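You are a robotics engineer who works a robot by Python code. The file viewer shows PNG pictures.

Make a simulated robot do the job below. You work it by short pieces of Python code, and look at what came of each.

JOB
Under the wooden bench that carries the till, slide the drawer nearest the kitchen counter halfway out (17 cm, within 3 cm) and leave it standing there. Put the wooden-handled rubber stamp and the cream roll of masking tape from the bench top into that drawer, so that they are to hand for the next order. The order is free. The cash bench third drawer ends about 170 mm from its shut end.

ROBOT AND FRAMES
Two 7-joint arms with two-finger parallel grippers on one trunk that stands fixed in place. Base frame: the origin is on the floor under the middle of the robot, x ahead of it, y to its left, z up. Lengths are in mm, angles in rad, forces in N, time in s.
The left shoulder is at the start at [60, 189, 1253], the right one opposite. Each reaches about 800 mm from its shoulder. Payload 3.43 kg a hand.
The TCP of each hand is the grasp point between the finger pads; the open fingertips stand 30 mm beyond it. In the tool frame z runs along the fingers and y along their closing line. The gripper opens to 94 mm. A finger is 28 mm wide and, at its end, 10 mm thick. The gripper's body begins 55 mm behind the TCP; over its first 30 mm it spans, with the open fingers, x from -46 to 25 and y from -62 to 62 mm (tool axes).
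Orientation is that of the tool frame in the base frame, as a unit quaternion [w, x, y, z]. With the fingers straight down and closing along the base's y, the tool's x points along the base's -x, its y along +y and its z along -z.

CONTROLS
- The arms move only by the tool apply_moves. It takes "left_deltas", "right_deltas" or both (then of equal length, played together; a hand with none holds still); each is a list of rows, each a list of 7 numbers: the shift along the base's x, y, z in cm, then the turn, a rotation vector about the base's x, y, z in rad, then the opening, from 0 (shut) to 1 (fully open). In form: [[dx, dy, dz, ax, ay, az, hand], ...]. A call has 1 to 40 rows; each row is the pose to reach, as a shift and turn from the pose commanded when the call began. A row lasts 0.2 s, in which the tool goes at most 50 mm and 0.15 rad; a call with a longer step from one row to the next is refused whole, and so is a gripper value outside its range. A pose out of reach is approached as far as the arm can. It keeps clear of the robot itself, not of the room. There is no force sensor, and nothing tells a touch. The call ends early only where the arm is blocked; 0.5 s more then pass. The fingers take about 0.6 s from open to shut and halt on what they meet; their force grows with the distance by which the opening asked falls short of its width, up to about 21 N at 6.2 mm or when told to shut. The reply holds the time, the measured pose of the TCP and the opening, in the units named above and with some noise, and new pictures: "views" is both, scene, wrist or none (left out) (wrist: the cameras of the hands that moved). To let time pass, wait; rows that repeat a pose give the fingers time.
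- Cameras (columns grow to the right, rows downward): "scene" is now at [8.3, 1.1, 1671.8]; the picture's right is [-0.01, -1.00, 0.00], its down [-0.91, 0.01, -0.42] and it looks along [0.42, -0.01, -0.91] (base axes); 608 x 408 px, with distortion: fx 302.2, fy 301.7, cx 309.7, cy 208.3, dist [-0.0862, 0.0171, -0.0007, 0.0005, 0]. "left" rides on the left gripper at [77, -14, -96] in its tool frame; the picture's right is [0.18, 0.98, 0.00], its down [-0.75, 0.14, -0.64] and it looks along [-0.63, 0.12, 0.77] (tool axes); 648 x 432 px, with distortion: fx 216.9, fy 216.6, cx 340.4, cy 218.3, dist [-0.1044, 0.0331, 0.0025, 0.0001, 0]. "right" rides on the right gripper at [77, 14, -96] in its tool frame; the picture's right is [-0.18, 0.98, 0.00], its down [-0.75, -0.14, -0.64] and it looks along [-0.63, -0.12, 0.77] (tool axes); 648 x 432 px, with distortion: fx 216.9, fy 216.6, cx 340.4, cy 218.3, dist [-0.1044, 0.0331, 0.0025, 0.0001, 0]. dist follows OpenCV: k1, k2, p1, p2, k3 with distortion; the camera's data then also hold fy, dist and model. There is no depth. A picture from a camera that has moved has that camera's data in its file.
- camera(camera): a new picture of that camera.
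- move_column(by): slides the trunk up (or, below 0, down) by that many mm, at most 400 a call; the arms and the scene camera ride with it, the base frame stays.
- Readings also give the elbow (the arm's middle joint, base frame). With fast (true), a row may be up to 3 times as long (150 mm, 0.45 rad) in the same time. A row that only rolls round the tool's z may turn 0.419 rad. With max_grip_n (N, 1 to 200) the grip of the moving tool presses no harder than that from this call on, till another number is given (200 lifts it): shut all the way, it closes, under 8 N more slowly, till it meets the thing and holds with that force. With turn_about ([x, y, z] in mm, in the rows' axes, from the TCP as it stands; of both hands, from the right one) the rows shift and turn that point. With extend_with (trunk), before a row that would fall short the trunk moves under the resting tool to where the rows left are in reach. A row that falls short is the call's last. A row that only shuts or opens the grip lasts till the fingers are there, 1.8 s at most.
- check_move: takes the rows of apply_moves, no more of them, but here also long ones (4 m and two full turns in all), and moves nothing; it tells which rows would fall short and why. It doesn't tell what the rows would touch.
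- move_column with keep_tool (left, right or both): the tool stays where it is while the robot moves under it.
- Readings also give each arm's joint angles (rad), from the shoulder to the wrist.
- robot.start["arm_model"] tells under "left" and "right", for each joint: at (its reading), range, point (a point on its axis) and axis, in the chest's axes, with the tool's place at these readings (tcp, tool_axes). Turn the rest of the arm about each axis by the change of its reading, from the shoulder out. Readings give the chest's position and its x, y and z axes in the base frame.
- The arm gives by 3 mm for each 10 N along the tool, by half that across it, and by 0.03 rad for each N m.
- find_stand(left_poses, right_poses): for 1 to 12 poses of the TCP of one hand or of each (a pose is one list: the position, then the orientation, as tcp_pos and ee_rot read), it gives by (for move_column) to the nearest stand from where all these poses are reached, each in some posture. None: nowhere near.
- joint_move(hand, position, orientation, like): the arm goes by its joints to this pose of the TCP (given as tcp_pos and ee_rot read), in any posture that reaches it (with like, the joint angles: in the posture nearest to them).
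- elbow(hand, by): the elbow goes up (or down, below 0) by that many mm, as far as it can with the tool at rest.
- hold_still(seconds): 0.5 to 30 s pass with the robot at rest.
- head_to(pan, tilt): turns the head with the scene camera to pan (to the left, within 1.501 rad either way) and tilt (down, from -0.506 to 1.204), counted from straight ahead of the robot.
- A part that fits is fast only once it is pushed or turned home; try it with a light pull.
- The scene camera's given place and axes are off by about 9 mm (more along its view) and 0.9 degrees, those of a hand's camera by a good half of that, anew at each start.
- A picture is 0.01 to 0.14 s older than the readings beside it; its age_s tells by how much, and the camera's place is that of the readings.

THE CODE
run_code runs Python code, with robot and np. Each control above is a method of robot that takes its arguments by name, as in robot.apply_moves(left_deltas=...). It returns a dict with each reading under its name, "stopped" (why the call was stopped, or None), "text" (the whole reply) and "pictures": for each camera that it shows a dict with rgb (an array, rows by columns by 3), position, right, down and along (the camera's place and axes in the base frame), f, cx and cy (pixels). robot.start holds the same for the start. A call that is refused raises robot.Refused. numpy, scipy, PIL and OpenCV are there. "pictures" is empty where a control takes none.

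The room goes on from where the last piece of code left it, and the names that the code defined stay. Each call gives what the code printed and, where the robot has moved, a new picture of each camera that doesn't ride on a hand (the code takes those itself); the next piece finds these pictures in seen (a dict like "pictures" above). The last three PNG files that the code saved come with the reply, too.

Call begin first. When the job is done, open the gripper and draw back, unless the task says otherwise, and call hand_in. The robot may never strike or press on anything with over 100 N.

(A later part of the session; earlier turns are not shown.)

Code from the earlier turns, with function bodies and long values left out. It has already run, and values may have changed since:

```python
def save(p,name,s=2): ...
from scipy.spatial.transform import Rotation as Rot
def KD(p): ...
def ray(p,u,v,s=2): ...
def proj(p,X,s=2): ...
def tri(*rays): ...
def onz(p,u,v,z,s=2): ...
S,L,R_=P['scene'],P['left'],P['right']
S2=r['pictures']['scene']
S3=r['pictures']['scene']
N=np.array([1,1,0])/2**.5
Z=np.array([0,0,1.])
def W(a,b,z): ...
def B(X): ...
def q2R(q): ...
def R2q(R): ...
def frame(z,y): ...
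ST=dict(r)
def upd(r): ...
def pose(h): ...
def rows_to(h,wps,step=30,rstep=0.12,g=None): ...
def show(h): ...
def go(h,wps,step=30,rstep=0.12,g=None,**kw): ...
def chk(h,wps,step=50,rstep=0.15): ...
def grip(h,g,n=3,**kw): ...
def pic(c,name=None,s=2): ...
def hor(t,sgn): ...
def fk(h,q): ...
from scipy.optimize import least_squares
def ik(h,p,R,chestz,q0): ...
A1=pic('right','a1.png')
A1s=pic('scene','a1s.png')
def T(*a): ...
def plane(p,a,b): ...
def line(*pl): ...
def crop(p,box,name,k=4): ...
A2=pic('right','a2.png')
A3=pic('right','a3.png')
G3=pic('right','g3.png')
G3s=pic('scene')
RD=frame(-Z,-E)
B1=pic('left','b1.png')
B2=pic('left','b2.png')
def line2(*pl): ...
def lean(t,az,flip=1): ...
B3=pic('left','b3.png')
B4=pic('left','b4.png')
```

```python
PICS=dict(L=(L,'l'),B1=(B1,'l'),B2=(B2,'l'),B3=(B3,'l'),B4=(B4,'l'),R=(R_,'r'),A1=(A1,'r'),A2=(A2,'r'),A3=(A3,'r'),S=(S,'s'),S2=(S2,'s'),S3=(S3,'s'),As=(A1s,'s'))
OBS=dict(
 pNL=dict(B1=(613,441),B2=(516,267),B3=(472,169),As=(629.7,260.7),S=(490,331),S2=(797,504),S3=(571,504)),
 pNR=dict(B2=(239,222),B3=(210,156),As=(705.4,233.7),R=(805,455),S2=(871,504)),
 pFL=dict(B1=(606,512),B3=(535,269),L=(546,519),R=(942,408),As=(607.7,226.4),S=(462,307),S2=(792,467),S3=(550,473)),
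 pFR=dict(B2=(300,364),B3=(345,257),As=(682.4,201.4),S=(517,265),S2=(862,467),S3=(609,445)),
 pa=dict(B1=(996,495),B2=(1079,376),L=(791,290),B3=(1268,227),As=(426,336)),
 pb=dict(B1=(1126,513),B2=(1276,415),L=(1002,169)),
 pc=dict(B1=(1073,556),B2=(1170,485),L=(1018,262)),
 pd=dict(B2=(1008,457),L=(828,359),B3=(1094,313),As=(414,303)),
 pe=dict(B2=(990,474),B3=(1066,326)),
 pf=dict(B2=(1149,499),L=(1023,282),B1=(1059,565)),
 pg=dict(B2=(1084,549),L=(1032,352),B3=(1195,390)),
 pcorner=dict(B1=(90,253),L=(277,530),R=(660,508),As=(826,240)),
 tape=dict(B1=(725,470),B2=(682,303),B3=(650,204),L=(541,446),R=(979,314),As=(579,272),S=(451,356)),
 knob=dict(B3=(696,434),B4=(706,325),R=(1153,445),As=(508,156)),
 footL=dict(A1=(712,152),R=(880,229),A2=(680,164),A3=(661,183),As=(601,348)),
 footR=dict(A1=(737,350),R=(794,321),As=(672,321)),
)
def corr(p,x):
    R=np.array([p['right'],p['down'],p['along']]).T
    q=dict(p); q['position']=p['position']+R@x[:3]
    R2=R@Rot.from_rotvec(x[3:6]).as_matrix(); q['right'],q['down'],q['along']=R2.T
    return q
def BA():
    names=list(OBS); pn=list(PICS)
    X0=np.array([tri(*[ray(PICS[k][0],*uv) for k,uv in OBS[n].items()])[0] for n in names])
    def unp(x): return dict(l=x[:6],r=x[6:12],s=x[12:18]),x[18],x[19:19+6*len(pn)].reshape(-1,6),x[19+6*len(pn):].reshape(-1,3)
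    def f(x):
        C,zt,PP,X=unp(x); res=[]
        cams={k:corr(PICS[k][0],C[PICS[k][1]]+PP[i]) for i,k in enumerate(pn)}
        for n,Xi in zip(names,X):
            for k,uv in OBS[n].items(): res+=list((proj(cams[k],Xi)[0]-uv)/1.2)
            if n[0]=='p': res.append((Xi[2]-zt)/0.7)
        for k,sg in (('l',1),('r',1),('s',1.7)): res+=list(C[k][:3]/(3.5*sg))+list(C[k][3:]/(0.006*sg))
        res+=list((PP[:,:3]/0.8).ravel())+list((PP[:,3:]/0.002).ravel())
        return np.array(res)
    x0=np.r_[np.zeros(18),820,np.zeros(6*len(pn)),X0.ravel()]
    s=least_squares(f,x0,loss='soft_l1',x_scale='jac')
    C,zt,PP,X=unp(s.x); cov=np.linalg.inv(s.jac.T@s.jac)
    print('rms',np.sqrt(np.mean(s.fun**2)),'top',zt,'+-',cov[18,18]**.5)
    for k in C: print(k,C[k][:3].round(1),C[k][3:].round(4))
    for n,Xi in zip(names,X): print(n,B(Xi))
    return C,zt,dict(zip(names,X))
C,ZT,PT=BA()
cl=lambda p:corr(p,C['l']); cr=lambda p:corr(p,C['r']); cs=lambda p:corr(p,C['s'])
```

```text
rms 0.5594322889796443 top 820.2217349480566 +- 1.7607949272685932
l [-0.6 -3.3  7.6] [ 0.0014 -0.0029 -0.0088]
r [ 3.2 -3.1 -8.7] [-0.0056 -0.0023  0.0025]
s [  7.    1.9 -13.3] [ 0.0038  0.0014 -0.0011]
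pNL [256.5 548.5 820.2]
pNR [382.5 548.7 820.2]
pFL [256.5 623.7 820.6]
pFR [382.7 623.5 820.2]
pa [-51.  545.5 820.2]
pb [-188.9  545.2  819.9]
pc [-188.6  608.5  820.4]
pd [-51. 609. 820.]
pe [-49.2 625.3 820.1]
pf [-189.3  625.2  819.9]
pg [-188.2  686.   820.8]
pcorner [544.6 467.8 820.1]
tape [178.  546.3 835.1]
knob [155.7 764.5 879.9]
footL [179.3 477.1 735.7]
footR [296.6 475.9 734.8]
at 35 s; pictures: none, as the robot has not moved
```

```python
b1,b2,b3,b4=map(cl,(B1,B2,B3,B4)); g3s=cs(G3s)
print('left floor line',line2(plane(b1,(990,185),(893,360)),plane(b2,(1030,5),(955,155))))
print('left wall top',line2(plane(b1,(1090,180),(960,376)),plane(b2,(1160,3),(1037,178))))
print('front top',T(ray(b1,1166,131),ray(g3s,460+196/3,220+776/3)),T(ray(b1,1134,171),ray(g3s,460+178/3,220+750/3)))
g3=cr(G3)
def onb(p,u,v,b):
    o,d=ray(p,u,v); return B(o+d*(b-o@N)/(d@N))
print('front top/bottom',onb(g3,801,150,306.5),onb(g3,552,150,306.5))
for z in (690,700,710):
    print(z,B(onz(b1,998,168,z)),B(onz(b1,350,18,z)),B(onz(b1,400,275,z)),'scene',B(onz(g3s,460+850/3,220+192/3,z)),B(onz(g3s,460+992/3,220+388/3,z)))
print('right wall top',B(onz(b1,215,0,778)),B(onz(b1,316,262,778)),B(onz(g3s,460+1078/3,220+358/3,778)),B(onz(g3s,460+936/3,220+157/3,778)))
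print('tape',[B(onz(b2,u,v,837)) for u,v in [(602,298),(763,300),(682,376),(683,222)]],[B(onz(b3,u,v,837)) for u,v in [(558,185),(745,205),(668,261),(640,129)]],B(onz(b3,640,95,820)))
o,d1=ray(b4,670,325);_,d2=ray(b4,742,325); print('knob dia',np.arccos(d1@d2)*np.linalg.norm(PT['knob']-o))
print('stamp base',[B(onz(b4,u,v,z)) for u,v,z in [(759,180,820),(651,231,820),(783,243,835),(677,282,835),(645,249,835)]])
p,R=pose('left')
print(proj(b4,[p+R.apply(v) for v in ([14,47,30],[-14,47,30],[14,-47,30],[-14,-47,30],[0,0,0])]))
```

```text
left floor line [ 18.8 420.  705.1]
left wall top [ 10.8 420.  778.8]
front top (array([ -1. , 311. , 786.3]), [0.8, 0.8]) (array([ -3.9, 327. , 783.1]), [1.4, 1.4])
front top/bottom [184.7 306.5 784.8] [167.1 306.5 684.7]
690 [  8.9 340.4 690. ] [459.2 344.5 690. ] [462.7 510.  690. ] scene [461.3 526.5 690. ] [463.2 379.9 690. ]
700 [ 15.5 340.6 700. ] [453.3 344.6 700. ] [456.7 505.5 700. ] scene [455.4 520.1 700. ] [457.3 375.3 700. ]
710 [ 22.1 340.8 710. ] [447.3 344.6 710. ] [450.6 501.  710. ] scene [449.6 513.7 710. ] [451.3 370.7 710. ]
right wall top [462.8 353.5 778. ] [464.1 469.8 778. ] [458.8 336.8 778. ] [461.9 471.8 778. ]
tape [array([213.8, 549.4, 837. ]), array([144.4, 536.6, 837. ]), array([171.6, 582.2, 837. ]), array([185. , 511.5, 837. ])] [array([211.6, 537.3, 837. ]), array([141.7, 541.1, 837. ]), array([173.1, 582.1, 837. ]), array([177.1, 511. , 837. ])] [180.  513.4 820. ]
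knob dia 30.403820926023553
stamp base [array([134.4, 742.7, 820. ]), array([188.5, 766.6, 820. ]), array([123.9, 764.8, 835. ]), array([177.8, 788.1, 835. ]), array([188.7, 763.7, 835. ])]
[[839.80135321 370.14806623]
 [807.6559966  436.61903067]
 [536.92307797 316.53950461]
 [537.84306255 394.30024833]
 [685.78188895 442.7319401 ]]
at 35 s; pictures: none, as the robot has not moved
```

```python
go('left',[(W(178,546.5,940),RD),(W(178,546.5,890),RD)],step=25)
go('left',[(W(178,546.5,876),RD)],step=10)
B5=pic('left','b5.png'); b5=cl(B5)
print(proj(b5,W(178,546.5,837)))
```

```text
left xyz [513.2 260.2 886.9] abz [178.9 546.9 886.9] z [-0.005  0.007 -1.   ] y [-0.709  0.705  0.008] w 94.2 j [0.152, 0.721, 0.141, 1.531, -0.009, 0.75, 0.639] elb [308.1, 226.7, 1269.2] stopped None
left xyz [514.4 261.6 875.6] abz [178.8 548.7 875.6] z [ 0.006  0.    -1.   ] y [-0.706  0.708 -0.004] w 94.2 j [0.159, 0.733, 0.154, 1.532, 0.002, 0.719, 0.625] elb [309.6, 227.0, 1262.6] stopped None
[[688.86258637 362.39673392]]
at 39 s; pictures: scene, b5.png
```

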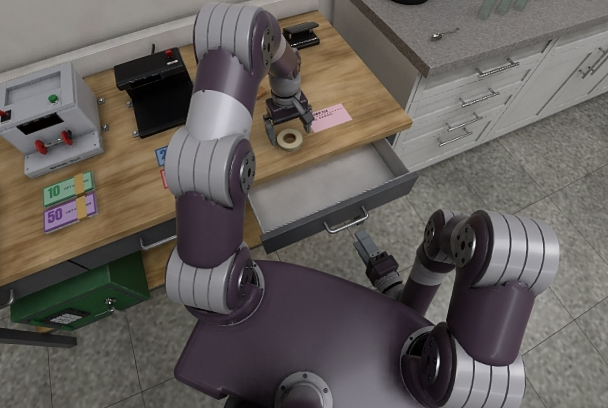

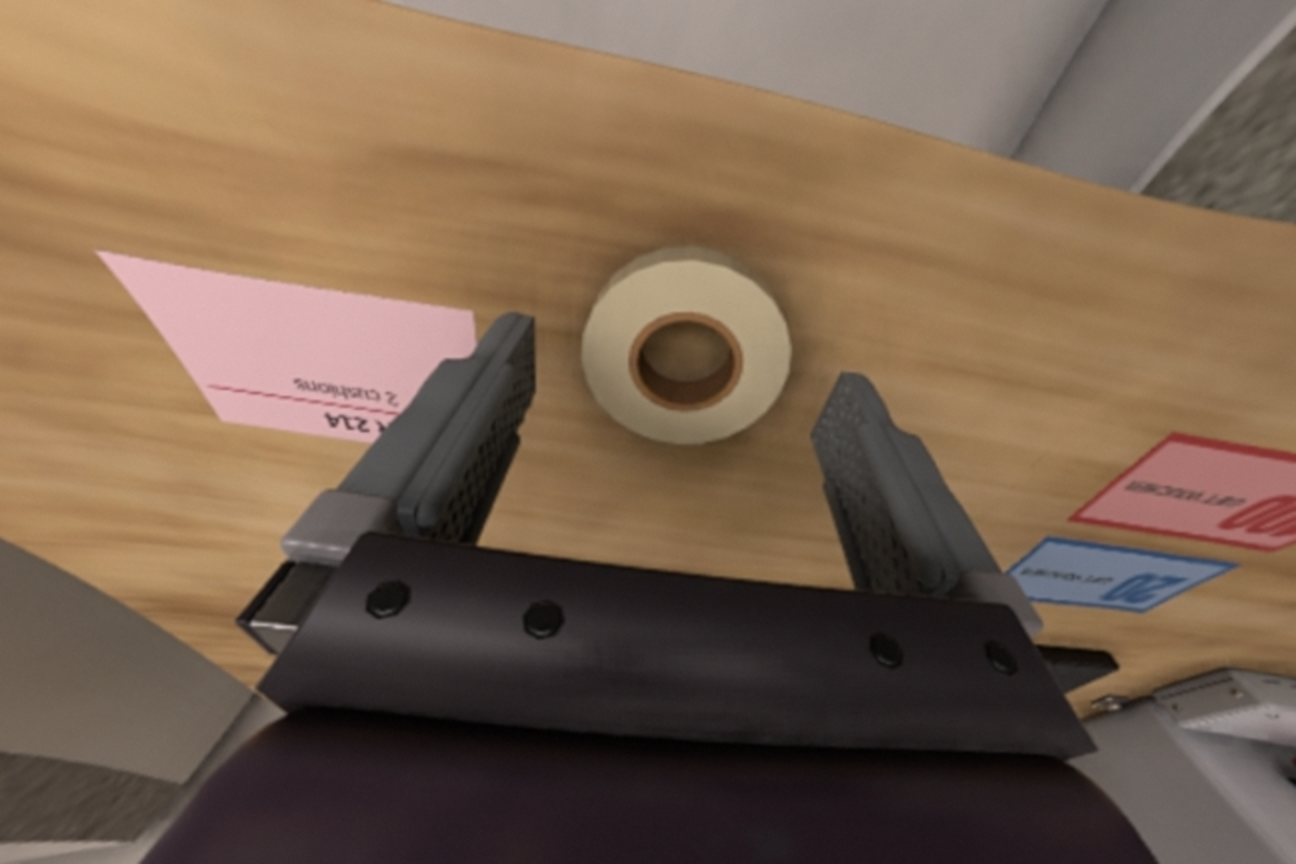

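```python
go('left',[(W(178.5,546.5,853.5),RD)],step=7)
grip('left',0,5,max_grip_n=15)
B6=pic('left','b6.png'); pT,RT=pose('left')
go('left',[(pT+[0,0,45],None)],step=10)
B7=pic('left','b7.png')
```

```text
left xyz [510.9 260.6 856.9] abz [177.  545.5 856.9] z [-0.004 -0.002 -1.   ] y [-0.705  0.709  0.002] w 94.2 j [0.159, 0.77, 0.171, 1.522, 0.003, 0.682, 0.621] elb [314.4, 229.1, 1251.1] stopped None
left xyz [510.4 260.8 855.1] abz [176.5 545.3 855.1] z [-0.001 -0.003 -1.   ] y [-0.705  0.709 -0.001] w 70.1 j [0.159, 0.766, 0.173, 1.525, 0.003, 0.679, 0.621] elb [315.8, 229.6, 1252.1] stopped None
left xyz [511.8 259.8 901.2] abz [178.2 545.6 901.2] z [-0.001 -0.003 -1.   ] y [-0.705  0.709 -0.001] w 70.1 j [0.157, 0.693, 0.138, 1.532, 0.003, 0.782, 0.625] elb [301.1, 225.8, 1274.4] stopped None
at 43 s; pictures: scene, b6.png, b7.png
```

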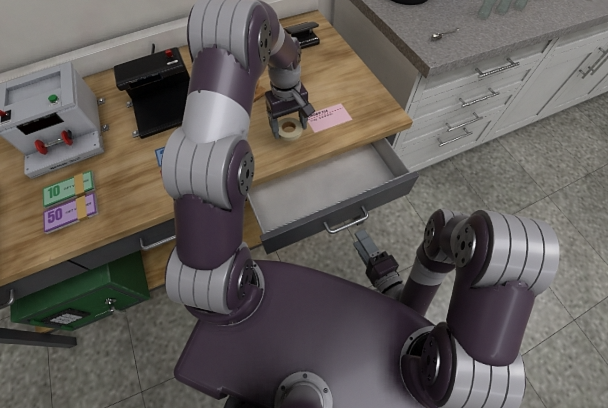

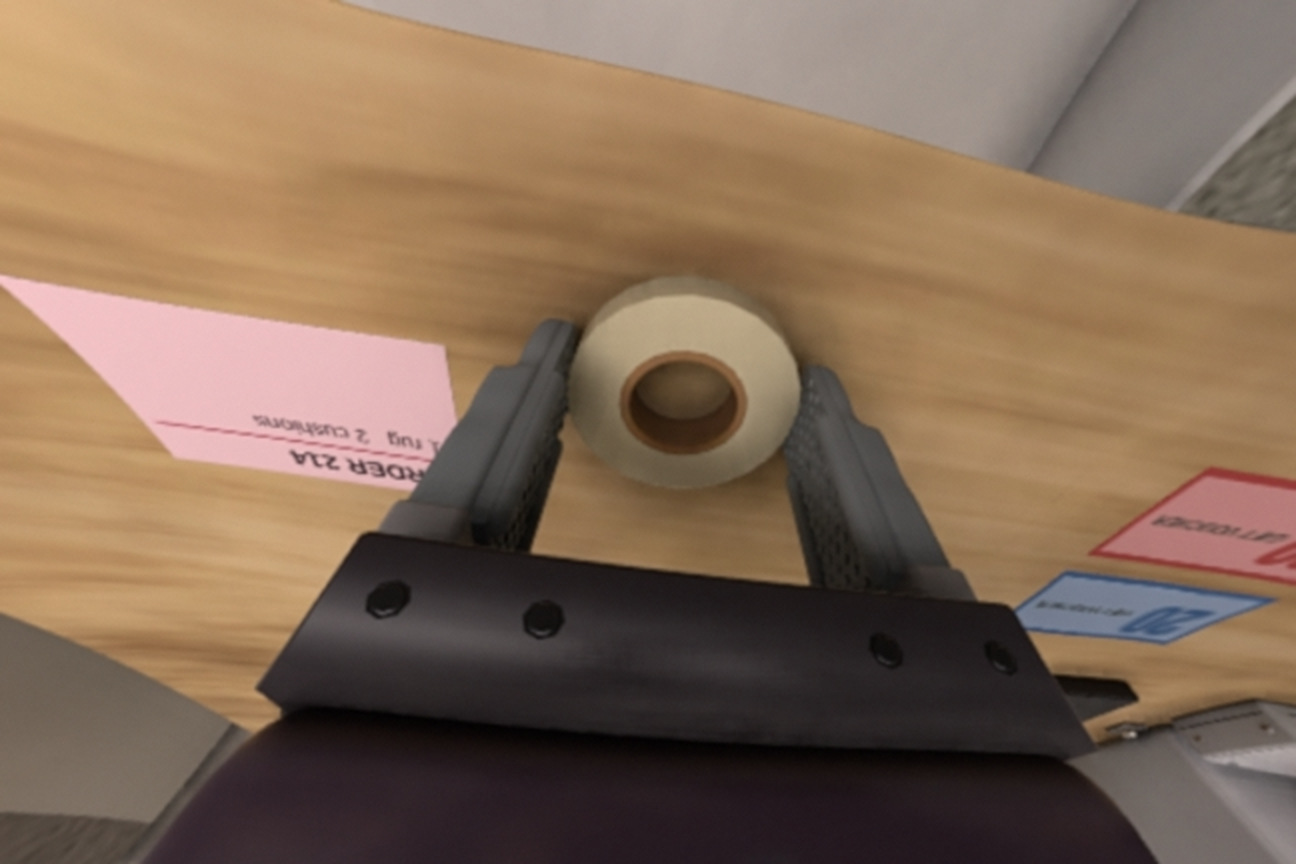

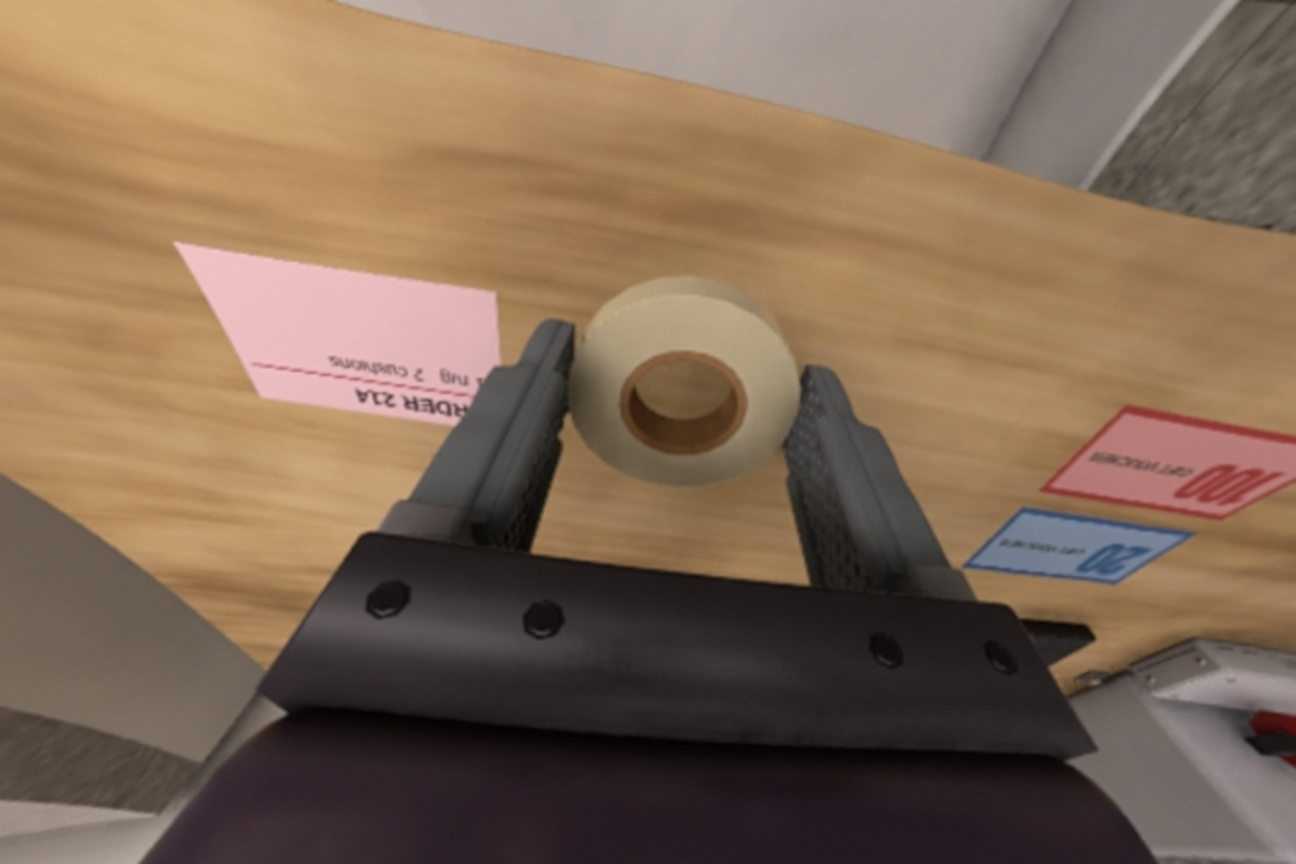

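```python
go('left',[(W(140,396,900),RD)],step=25)
B8=pic('left','b8.png')
go('left',[(W(140,396,800),RD)],step=18)
B9=pic('left','b9.png'); r9=pic('right','r9.png')
```

```text
left xyz [377.8 181.6 899.2] abz [138.7 395.6 899.2] z [ 0.  0. -1.] y [-0.711  0.704  0.   ] w 70.1 j [-0.024, 0.293, 0.321, 2.068, 0.002, 0.459, 0.815] elb [224.9, 181.4, 1331.4] stopped None
left xyz [378.6 180.8 802.1] abz [139.9 395.6 802.1] z [-0.004 -0.002 -1.   ] y [-0.705  0.709  0.002] w 70.1 j [-0.024, 0.534, 0.456, 1.96, 0.003, 0.194, 0.805] elb [294.2, 184.4, 1266.2] stopped None
at 47 s; pictures: scene, b8.png, b9.png, r9.png
```

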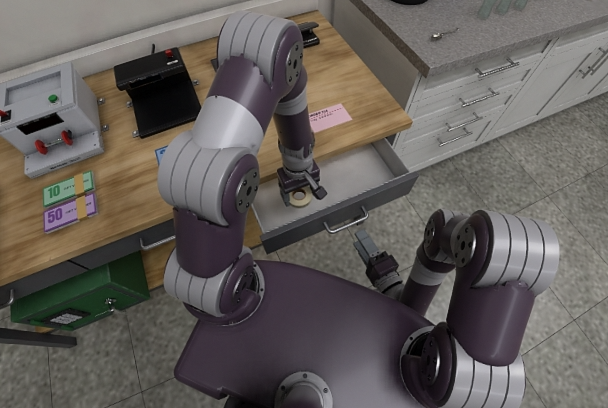

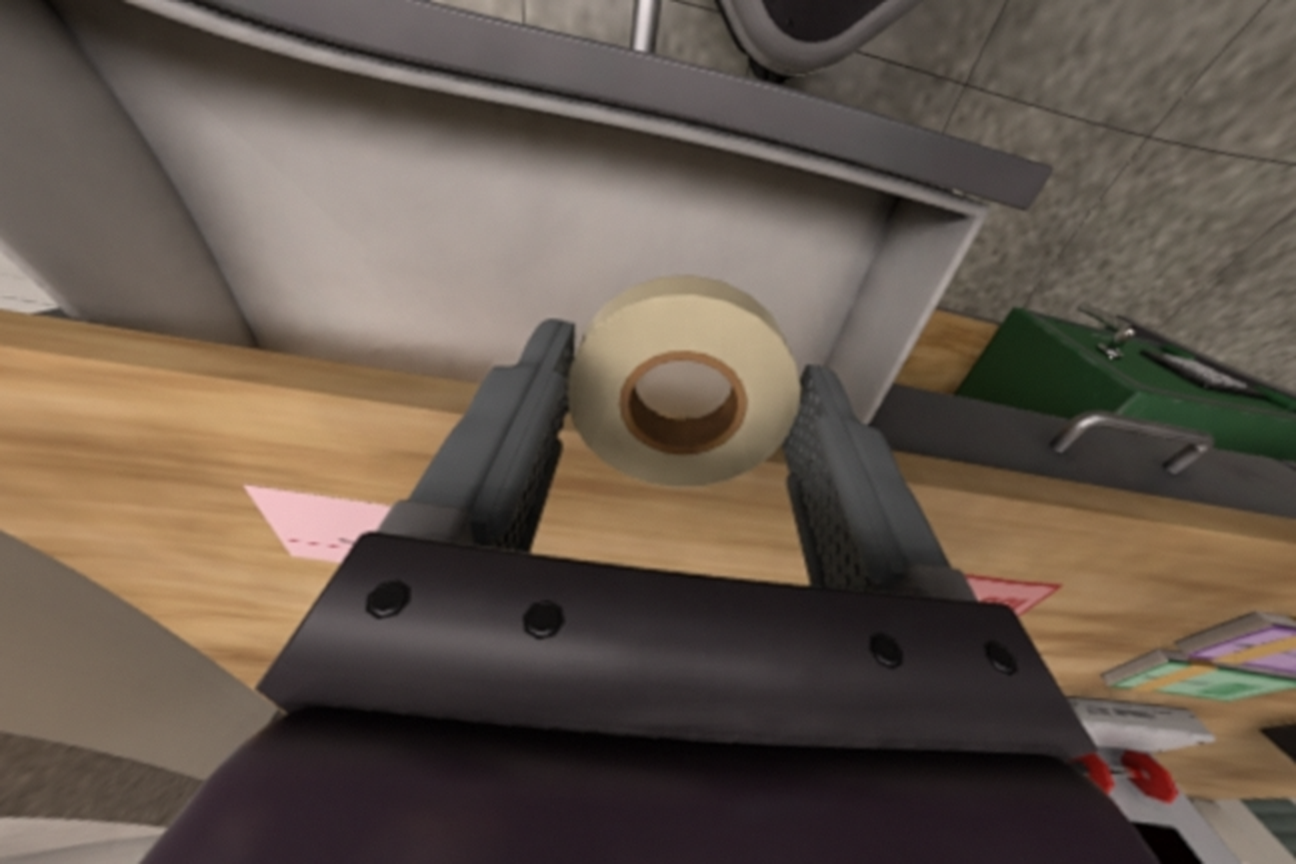

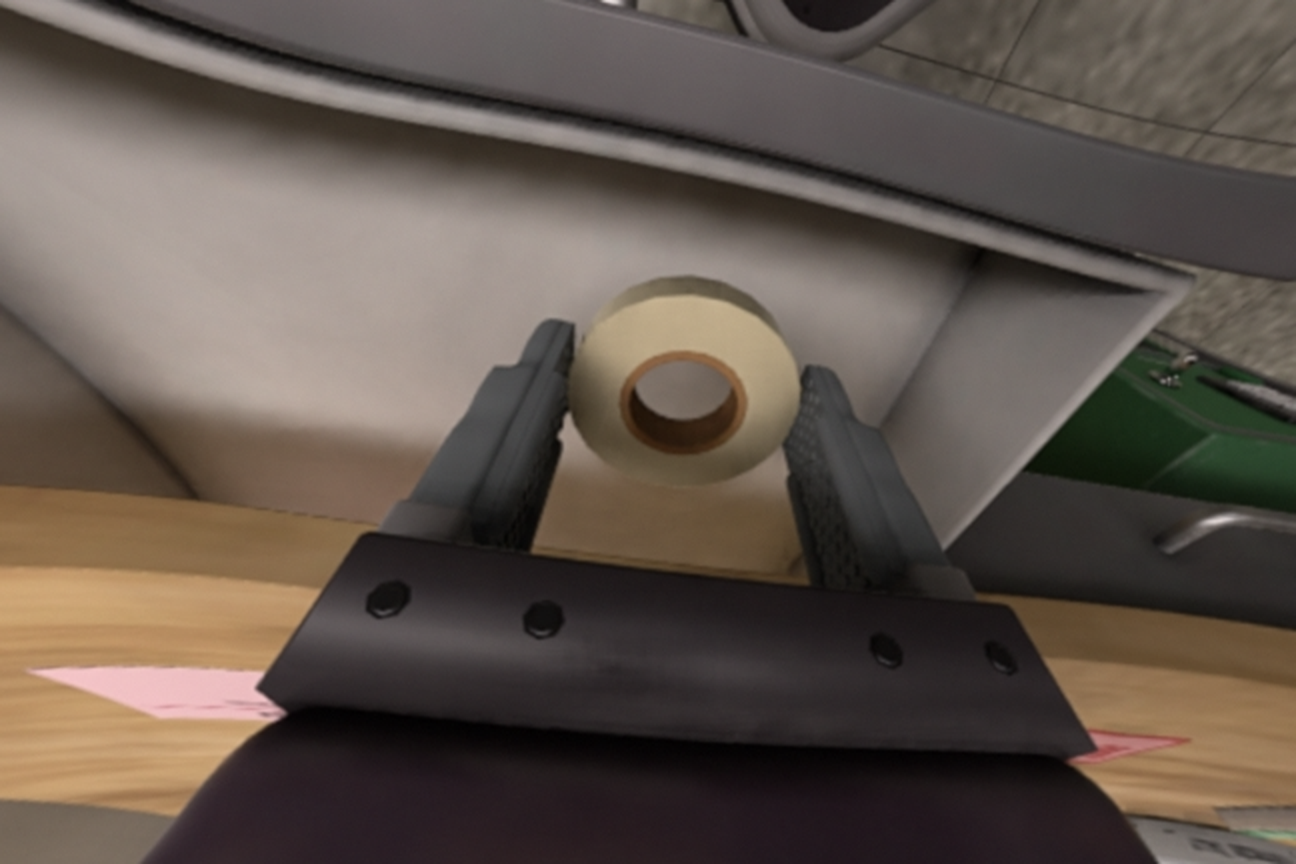

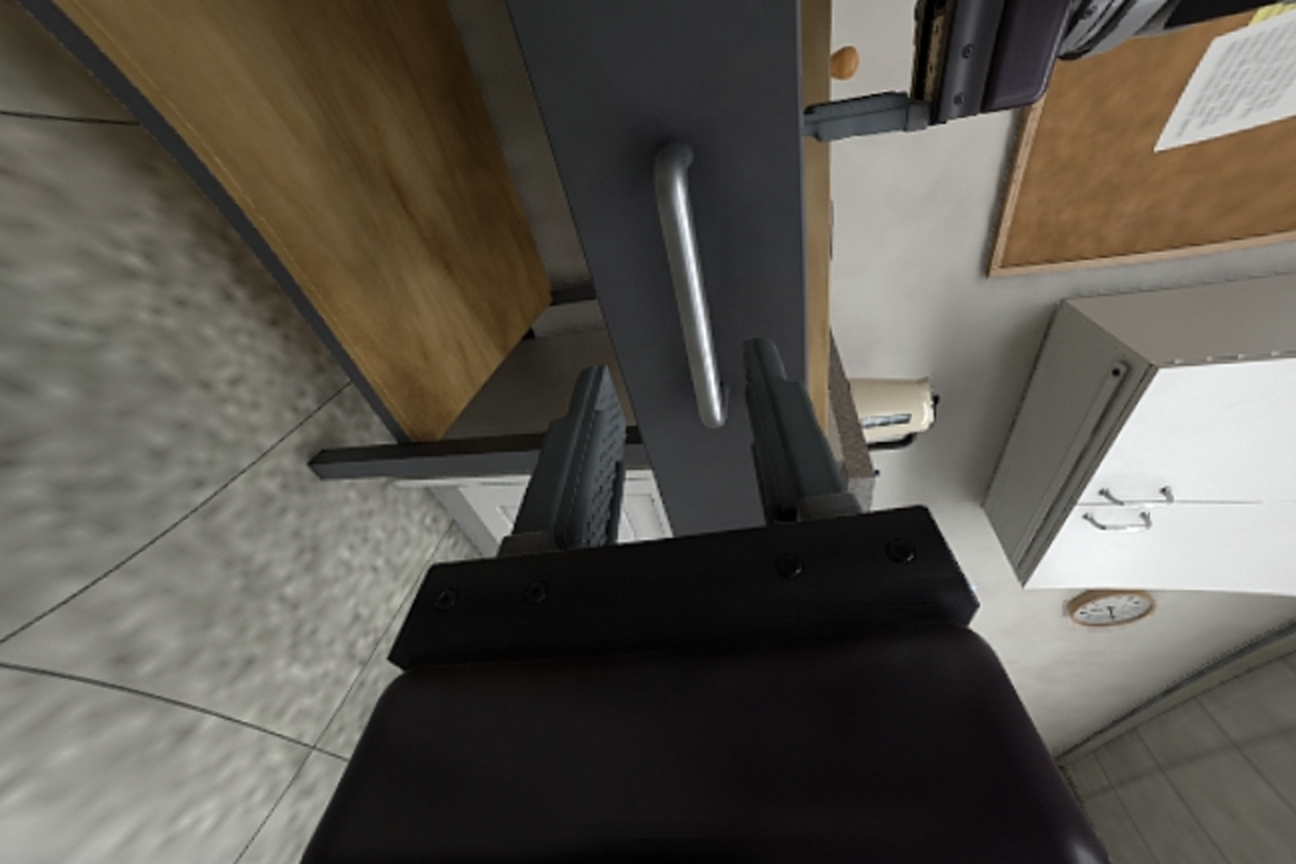

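```python
b8,b9=cl(B8),cl(B9)
pl=[plane(b1,(990,185),(893,360)),plane(b2,(1030,5),(955,155)),plane(b5,(1107,3),(1012,159)),plane(b8,(893,208),(826,365)),plane(b9,(978,262),(880,428))]
print('left',line2(*pl),line2(pl[0],pl[4]),line2(pl[3],pl[4]),line2(pl[0],pl[3]))
pr=[plane(b1,(358,60),(400,275)),plane(b8,(130,115),(256,345)),plane(b9,(5,306),(197,497)),plane(g3s,(460+850/3,220+192/3),(460+992/3,220+388/3))]
print('right',line2(*pr),line2(pr[0],pr[2]),line2(pr[1],pr[2]),line2(pr[0],pr[1]))
chk('left',[(W(140,396,732),RD)],step=10)
```

```text
left [ 17.1 420.  701.9] [ 12.9 420.  696.2] [ 17.2 420.  702.1] [ 18.3 420.  704.3]
right [456.3 420.  699.9] [455.5 420.  700.2] [458.1 420.  698.5] [454.3 420.  702.1]
every row is in reach
at 47 s; pictures: scene
```

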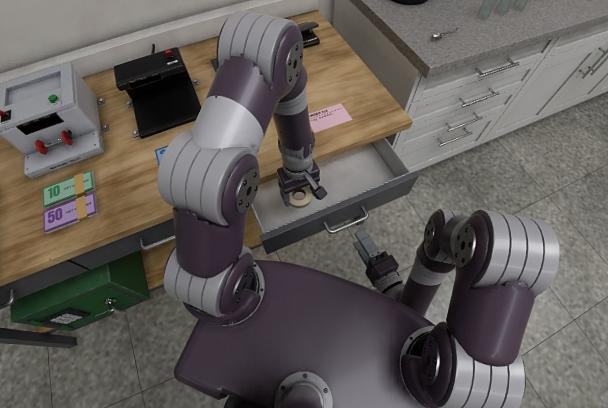

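```python
go('left',[(W(140,396,750),RD)],step=10)
C1=pic('left','c1.png')
if not ST['stopped']:
    go('left',[(W(140,396,736),RD)],step=4)
    upd(robot.hold_still(seconds=0.5)); show('left')
    C2=pic('left','c2.png'); s=pic('scene'); crop(s,(460,220,900,560),'c3.png',3)
```

```text
left xyz [378.9 181.  748.7] abz [139.9 395.9 748.7] z [ 0.003  0.003 -1.   ] y [-0.705  0.709  0.   ] w 70.1 j [-0.03, 0.681, 0.511, 1.864, -0.033, 0.082, 0.845] elb [320.9, 182.1, 1222.7] stopped None
left xyz [380.2 180.  736.8] abz [141.6 396.1 736.8] z [ 0.002 -0.004 -1.   ] y [-0.711  0.704 -0.004] w 70.1 j [-0.028, 0.717, 0.518, 1.838, 0.035, 0.065, 0.784] elb [325.3, 179.6, 1208.4] stopped None
left xyz [380.1 179.9 736.7] abz [141.6 396.  736.7] z [-0.001 -0.003 -1.   ] y [-0.711  0.704 -0.001] w 70.1 j [-0.028, 0.719, 0.518, 1.838, 0.033, 0.065, 0.785] elb [325.3, 179.6, 1208.4] stopped None
at 50 s; pictures: scene, c1.png, c2.png, c3.png
```

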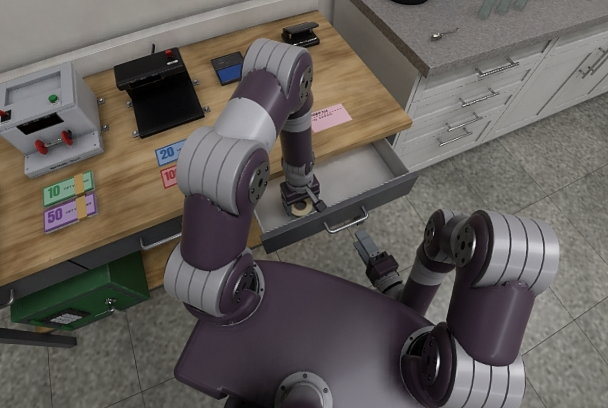

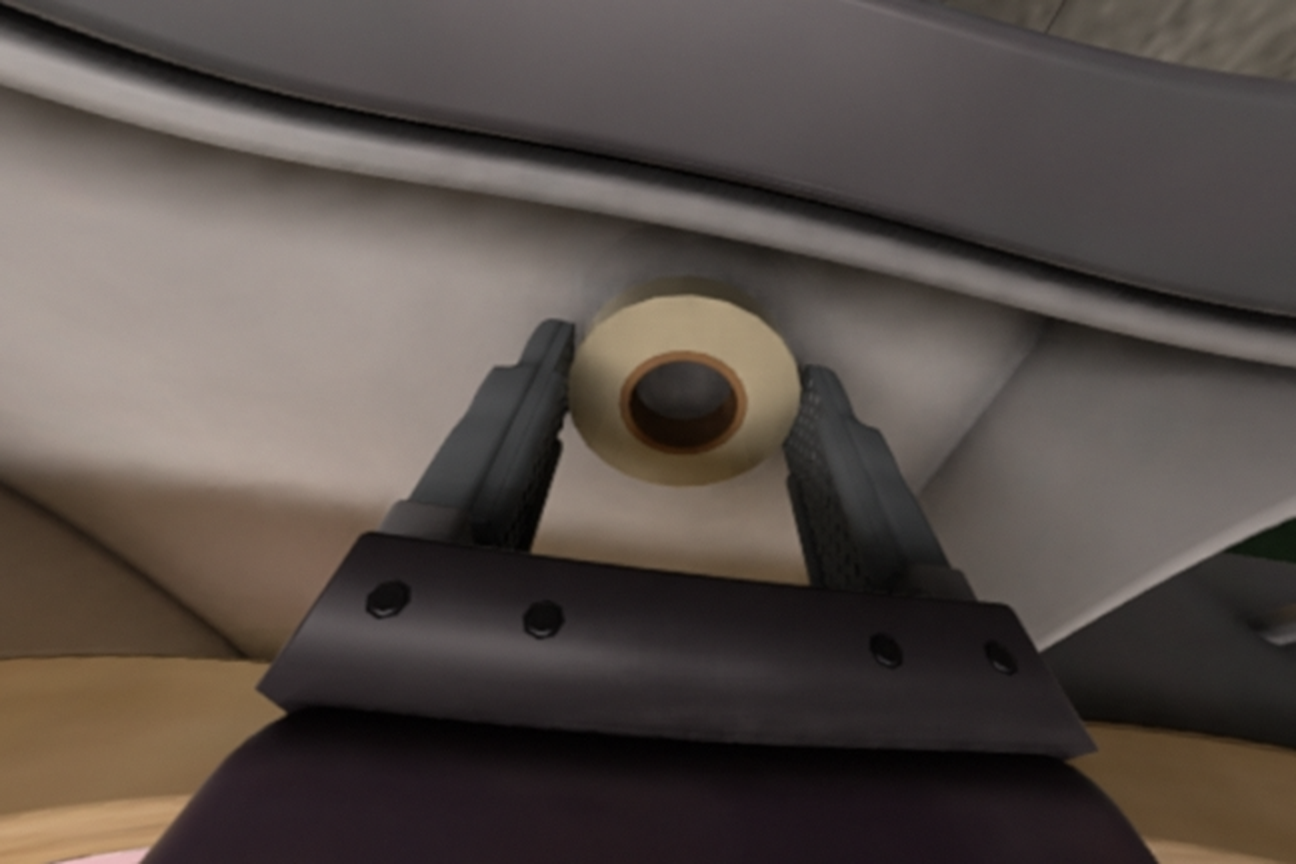

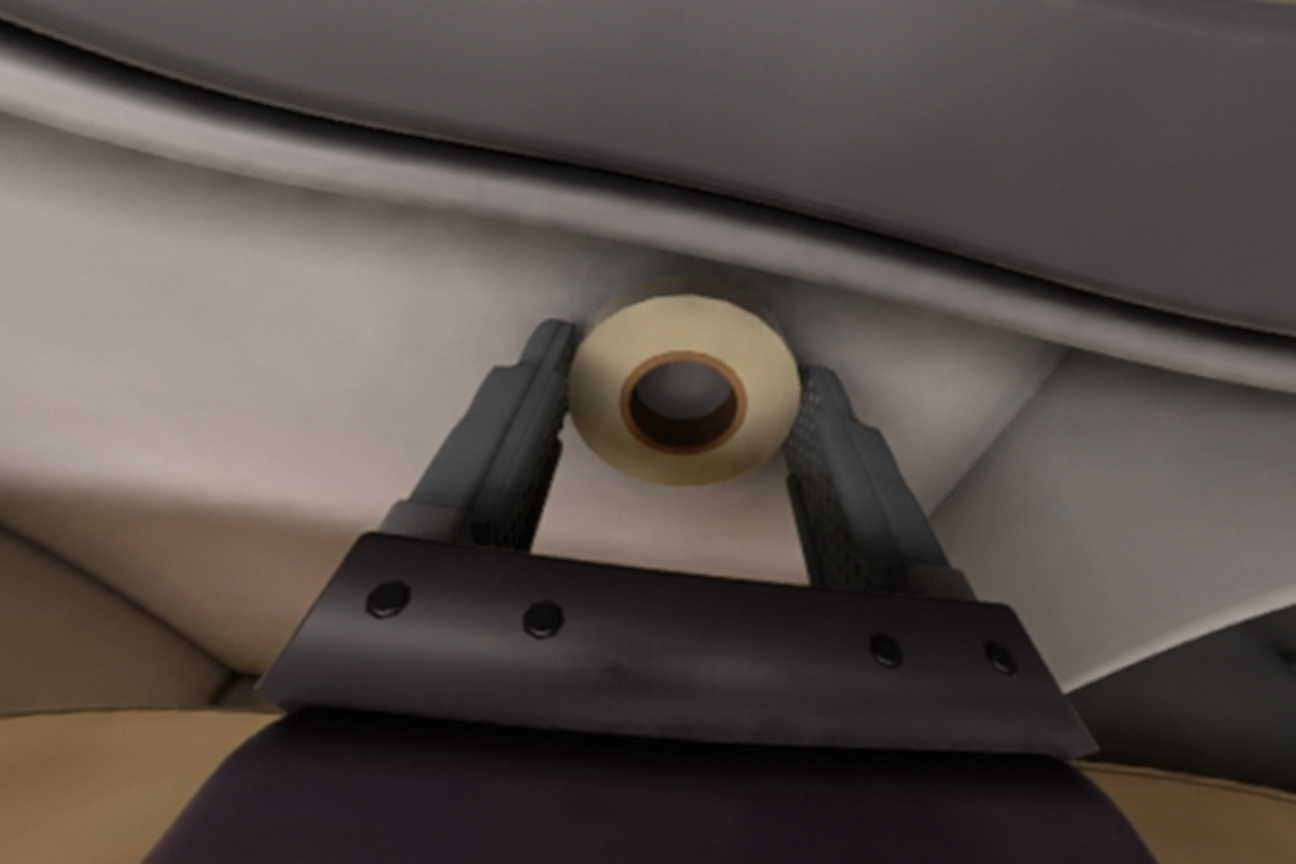

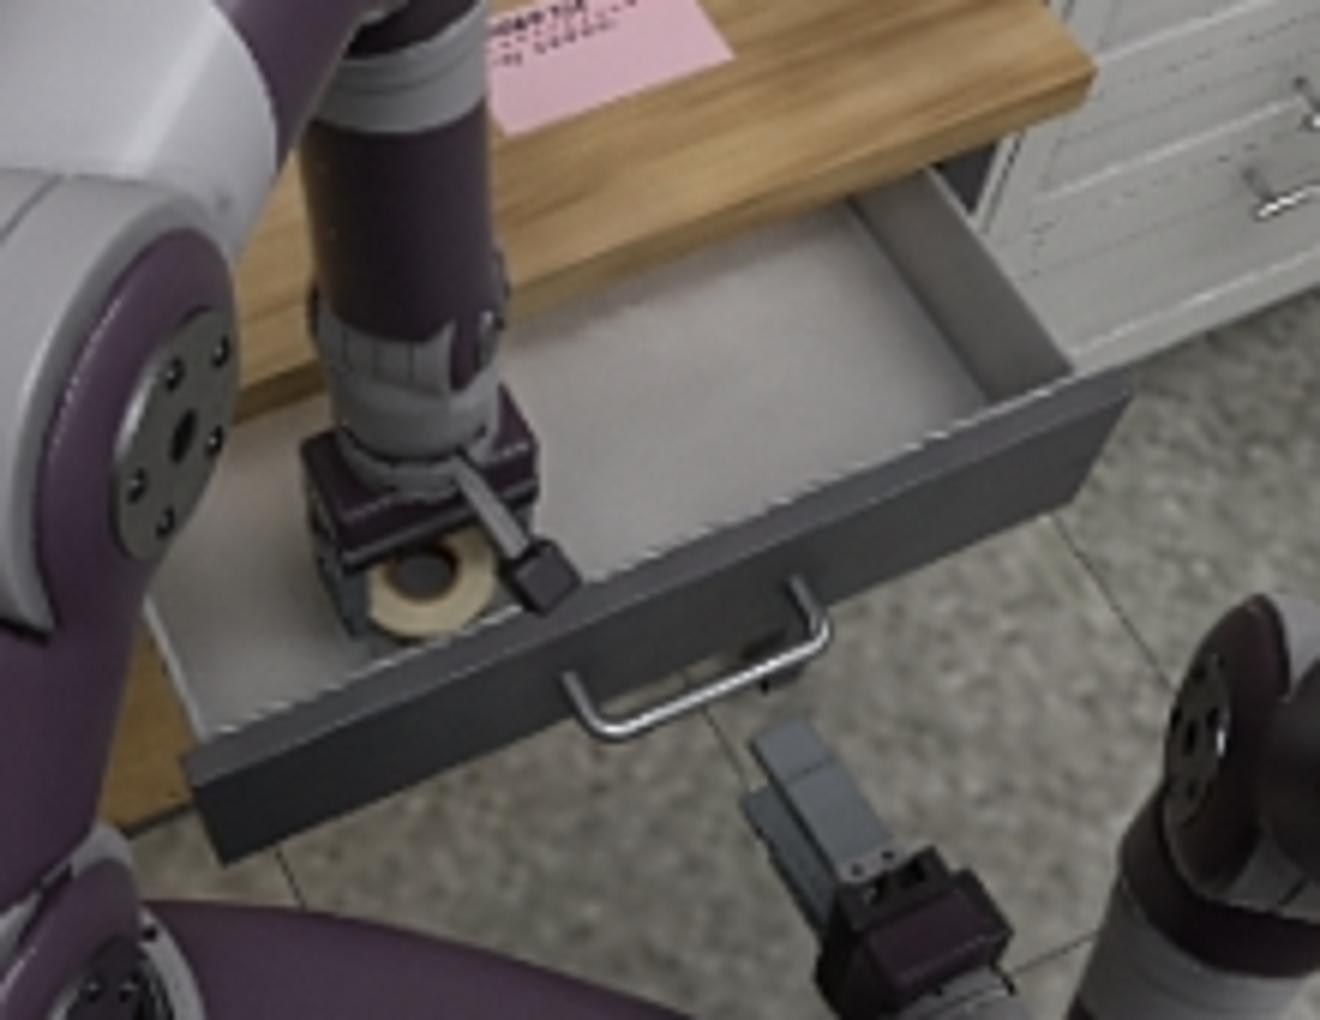

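```python
print(ST['chest position'])
p,R=pose('left')
go('left',[(p-[0,0,2.5],None)],step=1.5)
C3=pic('left')
grip('left',0.95,3)
C4=pic('left','c4.png')
go('left',[(W(141,396,800),RD),(W(141,396,930),RD)],step=20)
C5=pic('left','c5.png')
print(T(ray(cl(C4),684,404),ray(cl(C4),684,404)) if 0 else '')
```

```text
[1.6, 0.5, 1070.4]
left xyz [380.5 178.6 733.4] abz [142.8 395.3 733.4] z [ 0.001 -0.002 -1.   ] y [-0.711  0.704 -0.002] w 70.1 j [-0.026, 0.726, 0.518, 1.831, 0.031, 0.061, 0.785] elb [325.3, 182.6, 1207.4] stopped None
left xyz [380.2 178.3 733.5] abz [142.8 394.9 733.5] z [-0.001 -0.003 -1.   ] y [-0.711  0.704 -0.001] w 89.1 j [-0.026, 0.726, 0.518, 1.833, 0.031, 0.063, 0.785] elb [325.3, 182.6, 1207.4] stopped None
left xyz [378.4 181.7 930.1] abz [139.1 396.1 930.1] z [ 0.002 -0.004 -1.   ] y [-0.704  0.71  -0.004] w 89.1 j [-0.021, 0.218, 0.3, 2.063, 0.005, 0.555, 0.799] elb [203.2, 186.8, 1346.8] stopped None
at 55 s; pictures: scene, c4.png, c5.png
```

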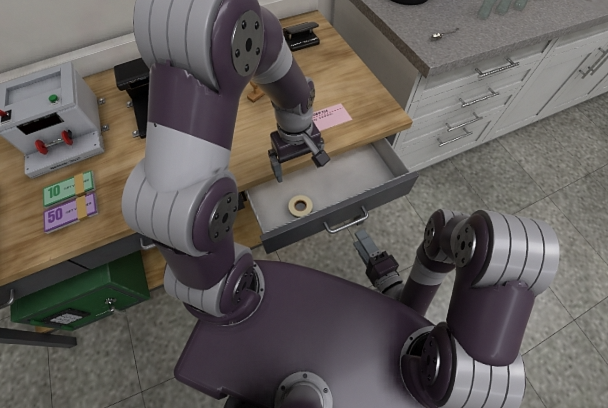

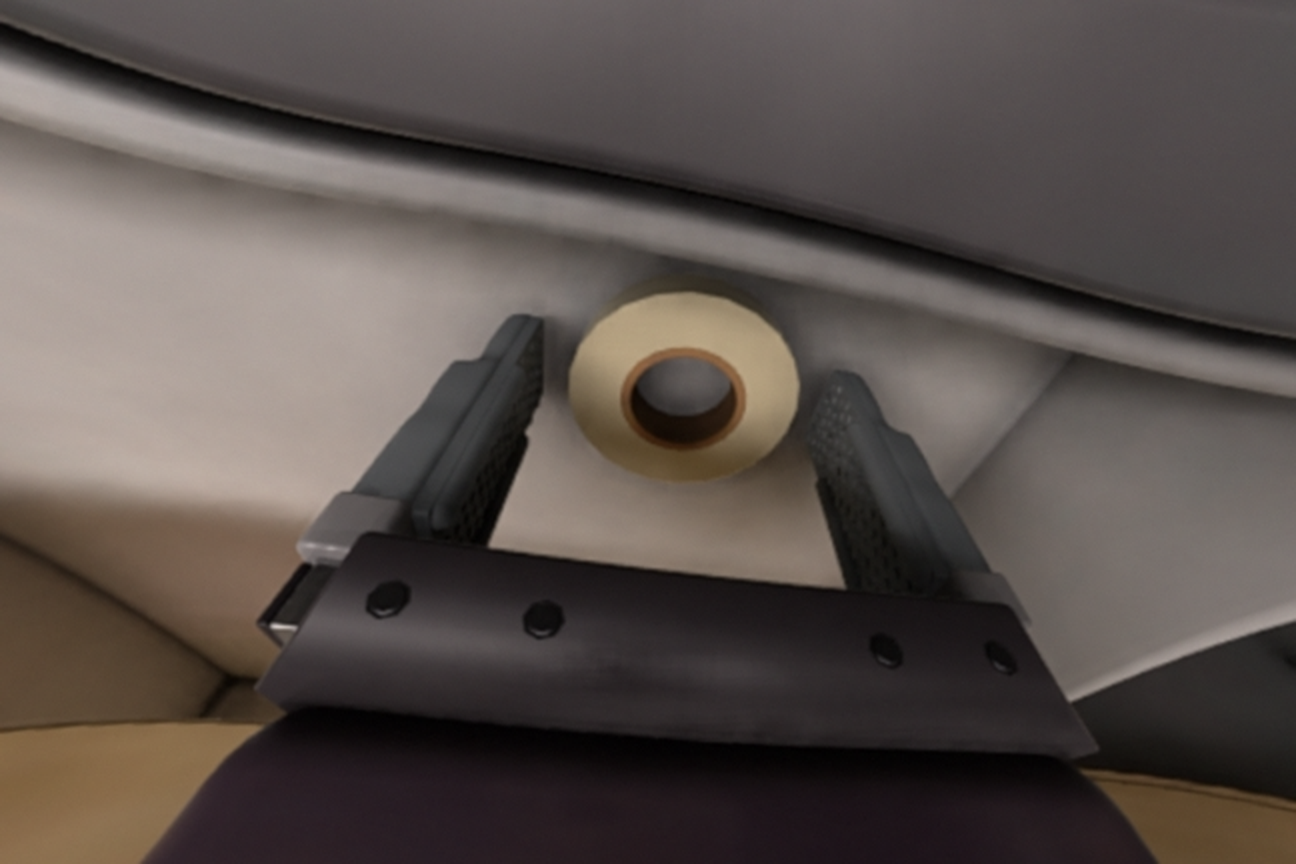

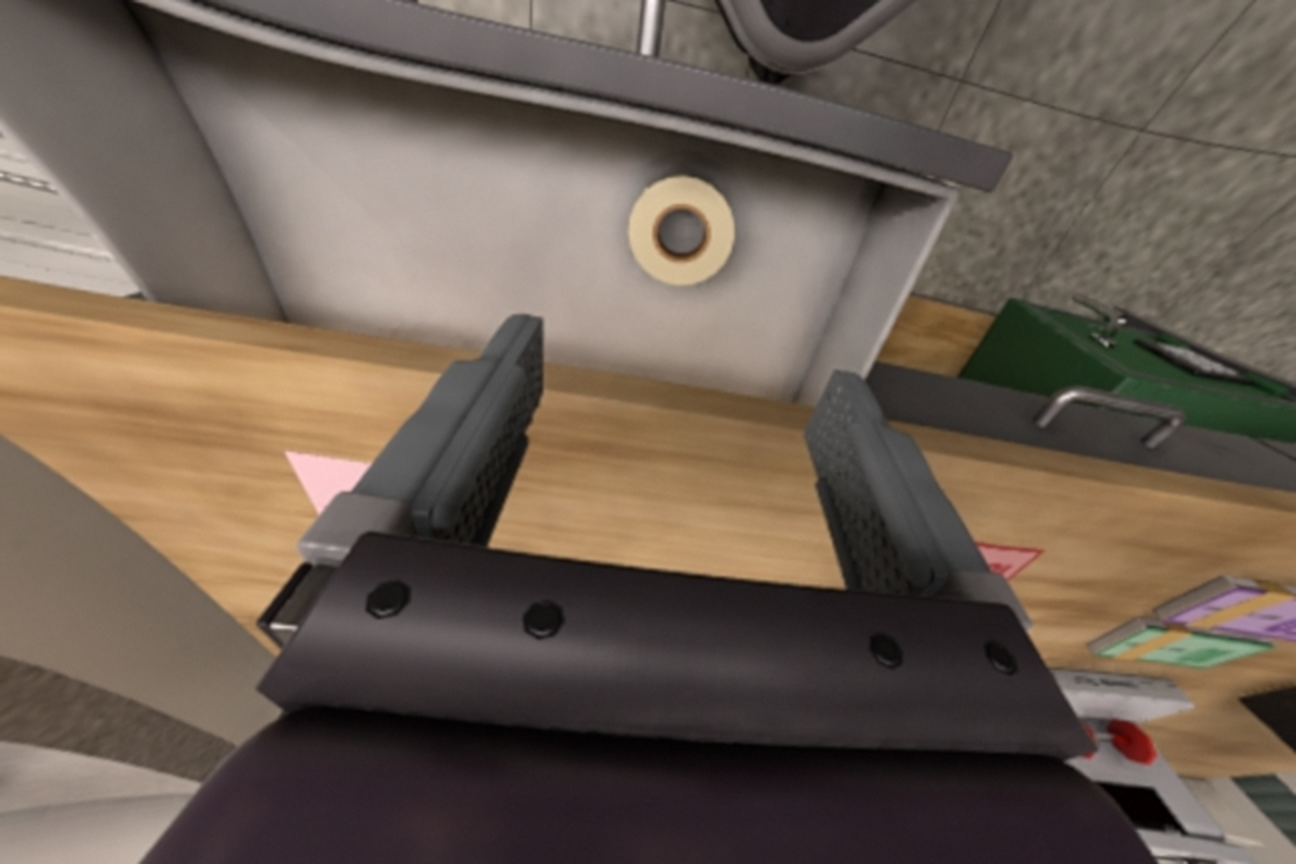

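```python
K=PT['knob']
q0=np.array([0.354, 0.78, 0.061, 1.375, -0.11, 0.401, 0.175])
for t in (12,16,20,24):
    Rk=lean(t,23); zt=Rk.apply([0,0,1.])
    print(t,[ik('left',x,Rk,1060,q0) for x in (K-10*zt,K-80*zt,K-10*zt+60*Z,W(310,400,767))])
Rk=lean(20,23); zt=Rk.apply([0,0,1.])
chk('left',[(W(150,600,960),Rk),(K-80*zt,Rk),(K-10*zt,Rk),(K-10*zt+50*Z,Rk),(W(310,400,940),Rk),(W(310,400,765),Rk)])
```

```text
12 [(array([ 0.39,  1.31, -0.22,  0.82, -0.  ,  0.96,  0.02]), np.float64(13.3)), (array([ 0.39,  1.11, -0.22,  0.99, -0.  ,  0.96,  0.02]), np.float64(18.5)), (array([ 0.39,  1.17, -0.22,  0.92, -0.  ,  0.96,  0.01]), np.float64(23.2)), (array([-0.34,  0.8 ,  0.43,  1.45, -0.43,  0.34,  1.13]), np.float64(0.0))]
16 [(array([ 0.39,  1.32, -0.21,  0.79, -0.  ,  0.96,  0.02]), np.float64(1.0)), (array([ 0.39,  1.11, -0.21,  0.99, -0.  ,  0.96,  0.02]), np.float64(3.7)), (array([ 0.39,  1.18, -0.22,  0.9 , -0.  ,  0.96,  0.02]), np.float64(10.8)), (array([-0.36,  0.67,  0.68,  1.31, -0.6 ,  0.34,  1.32]), np.float64(0.0))]
20 [(array([ 0.39,  1.19, -0.08,  0.89, -0.01,  0.8 ,  0.02]), np.float64(0.0)), (array([ 0.39,  0.98, -0.07,  1.05, -0.01,  0.83,  0.02]), np.float64(0.0)), (array([ 0.39,  1.13, -0.12,  0.84, -0.01,  0.94,  0.02]), np.float64(0.0)), (array([-0.38,  0.54,  0.94,  1.14, -0.75,  0.36,  1.47]), np.float64(0.0))]
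24 [(array([ 0.39,  1.11, -0.04,  1.  , -0.01,  0.65,  0.02]), np.float64(0.0)), (array([ 0.39,  0.9 , -0.02,  1.18, -0.01,  0.67,  0.02]), np.float64(0.0)), (array([ 0.39,  1.04, -0.08,  0.98, -0.01,  0.78,  0.02]), np.float64(0.0)), (array([-0.41,  0.44,  1.16,  0.98, -0.87,  0.39,  1.59]), np.float64(0.0))]
every row is in reach
at 55 s; pictures: scene
```

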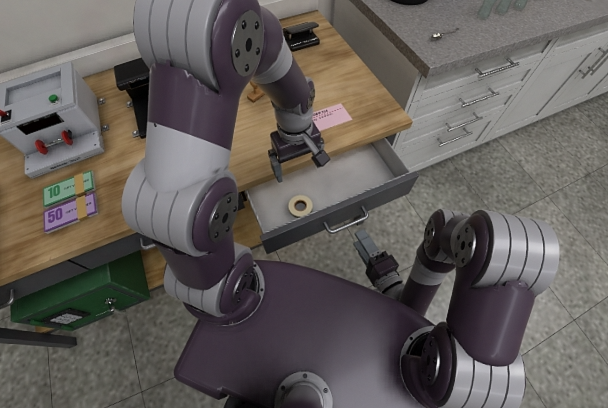

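```python
Rk=lean(22,23); zt=Rk.apply([0,0,1.])
go('left',[(W(150,600,960),Rk),(K-75*zt,Rk)],step=25,g=0.7)
D1=pic('left','d1.png'); d1=cl(D1); print(proj(d1,K))
```

```text
left xyz [625.2 419.9 948.3] abz [145.2 739.  948.3] z [ 0.346  0.151 -0.926] y [-0.396  0.918  0.002] w 65.5 j [0.384, 0.913, 0.037, 1.096, -0.016, 0.707, 0.031] elb [314.5, 291.3, 1232.4] stopped None
[[683.99412233 321.51291732]]
at 59 s; pictures: scene, d1.png
```

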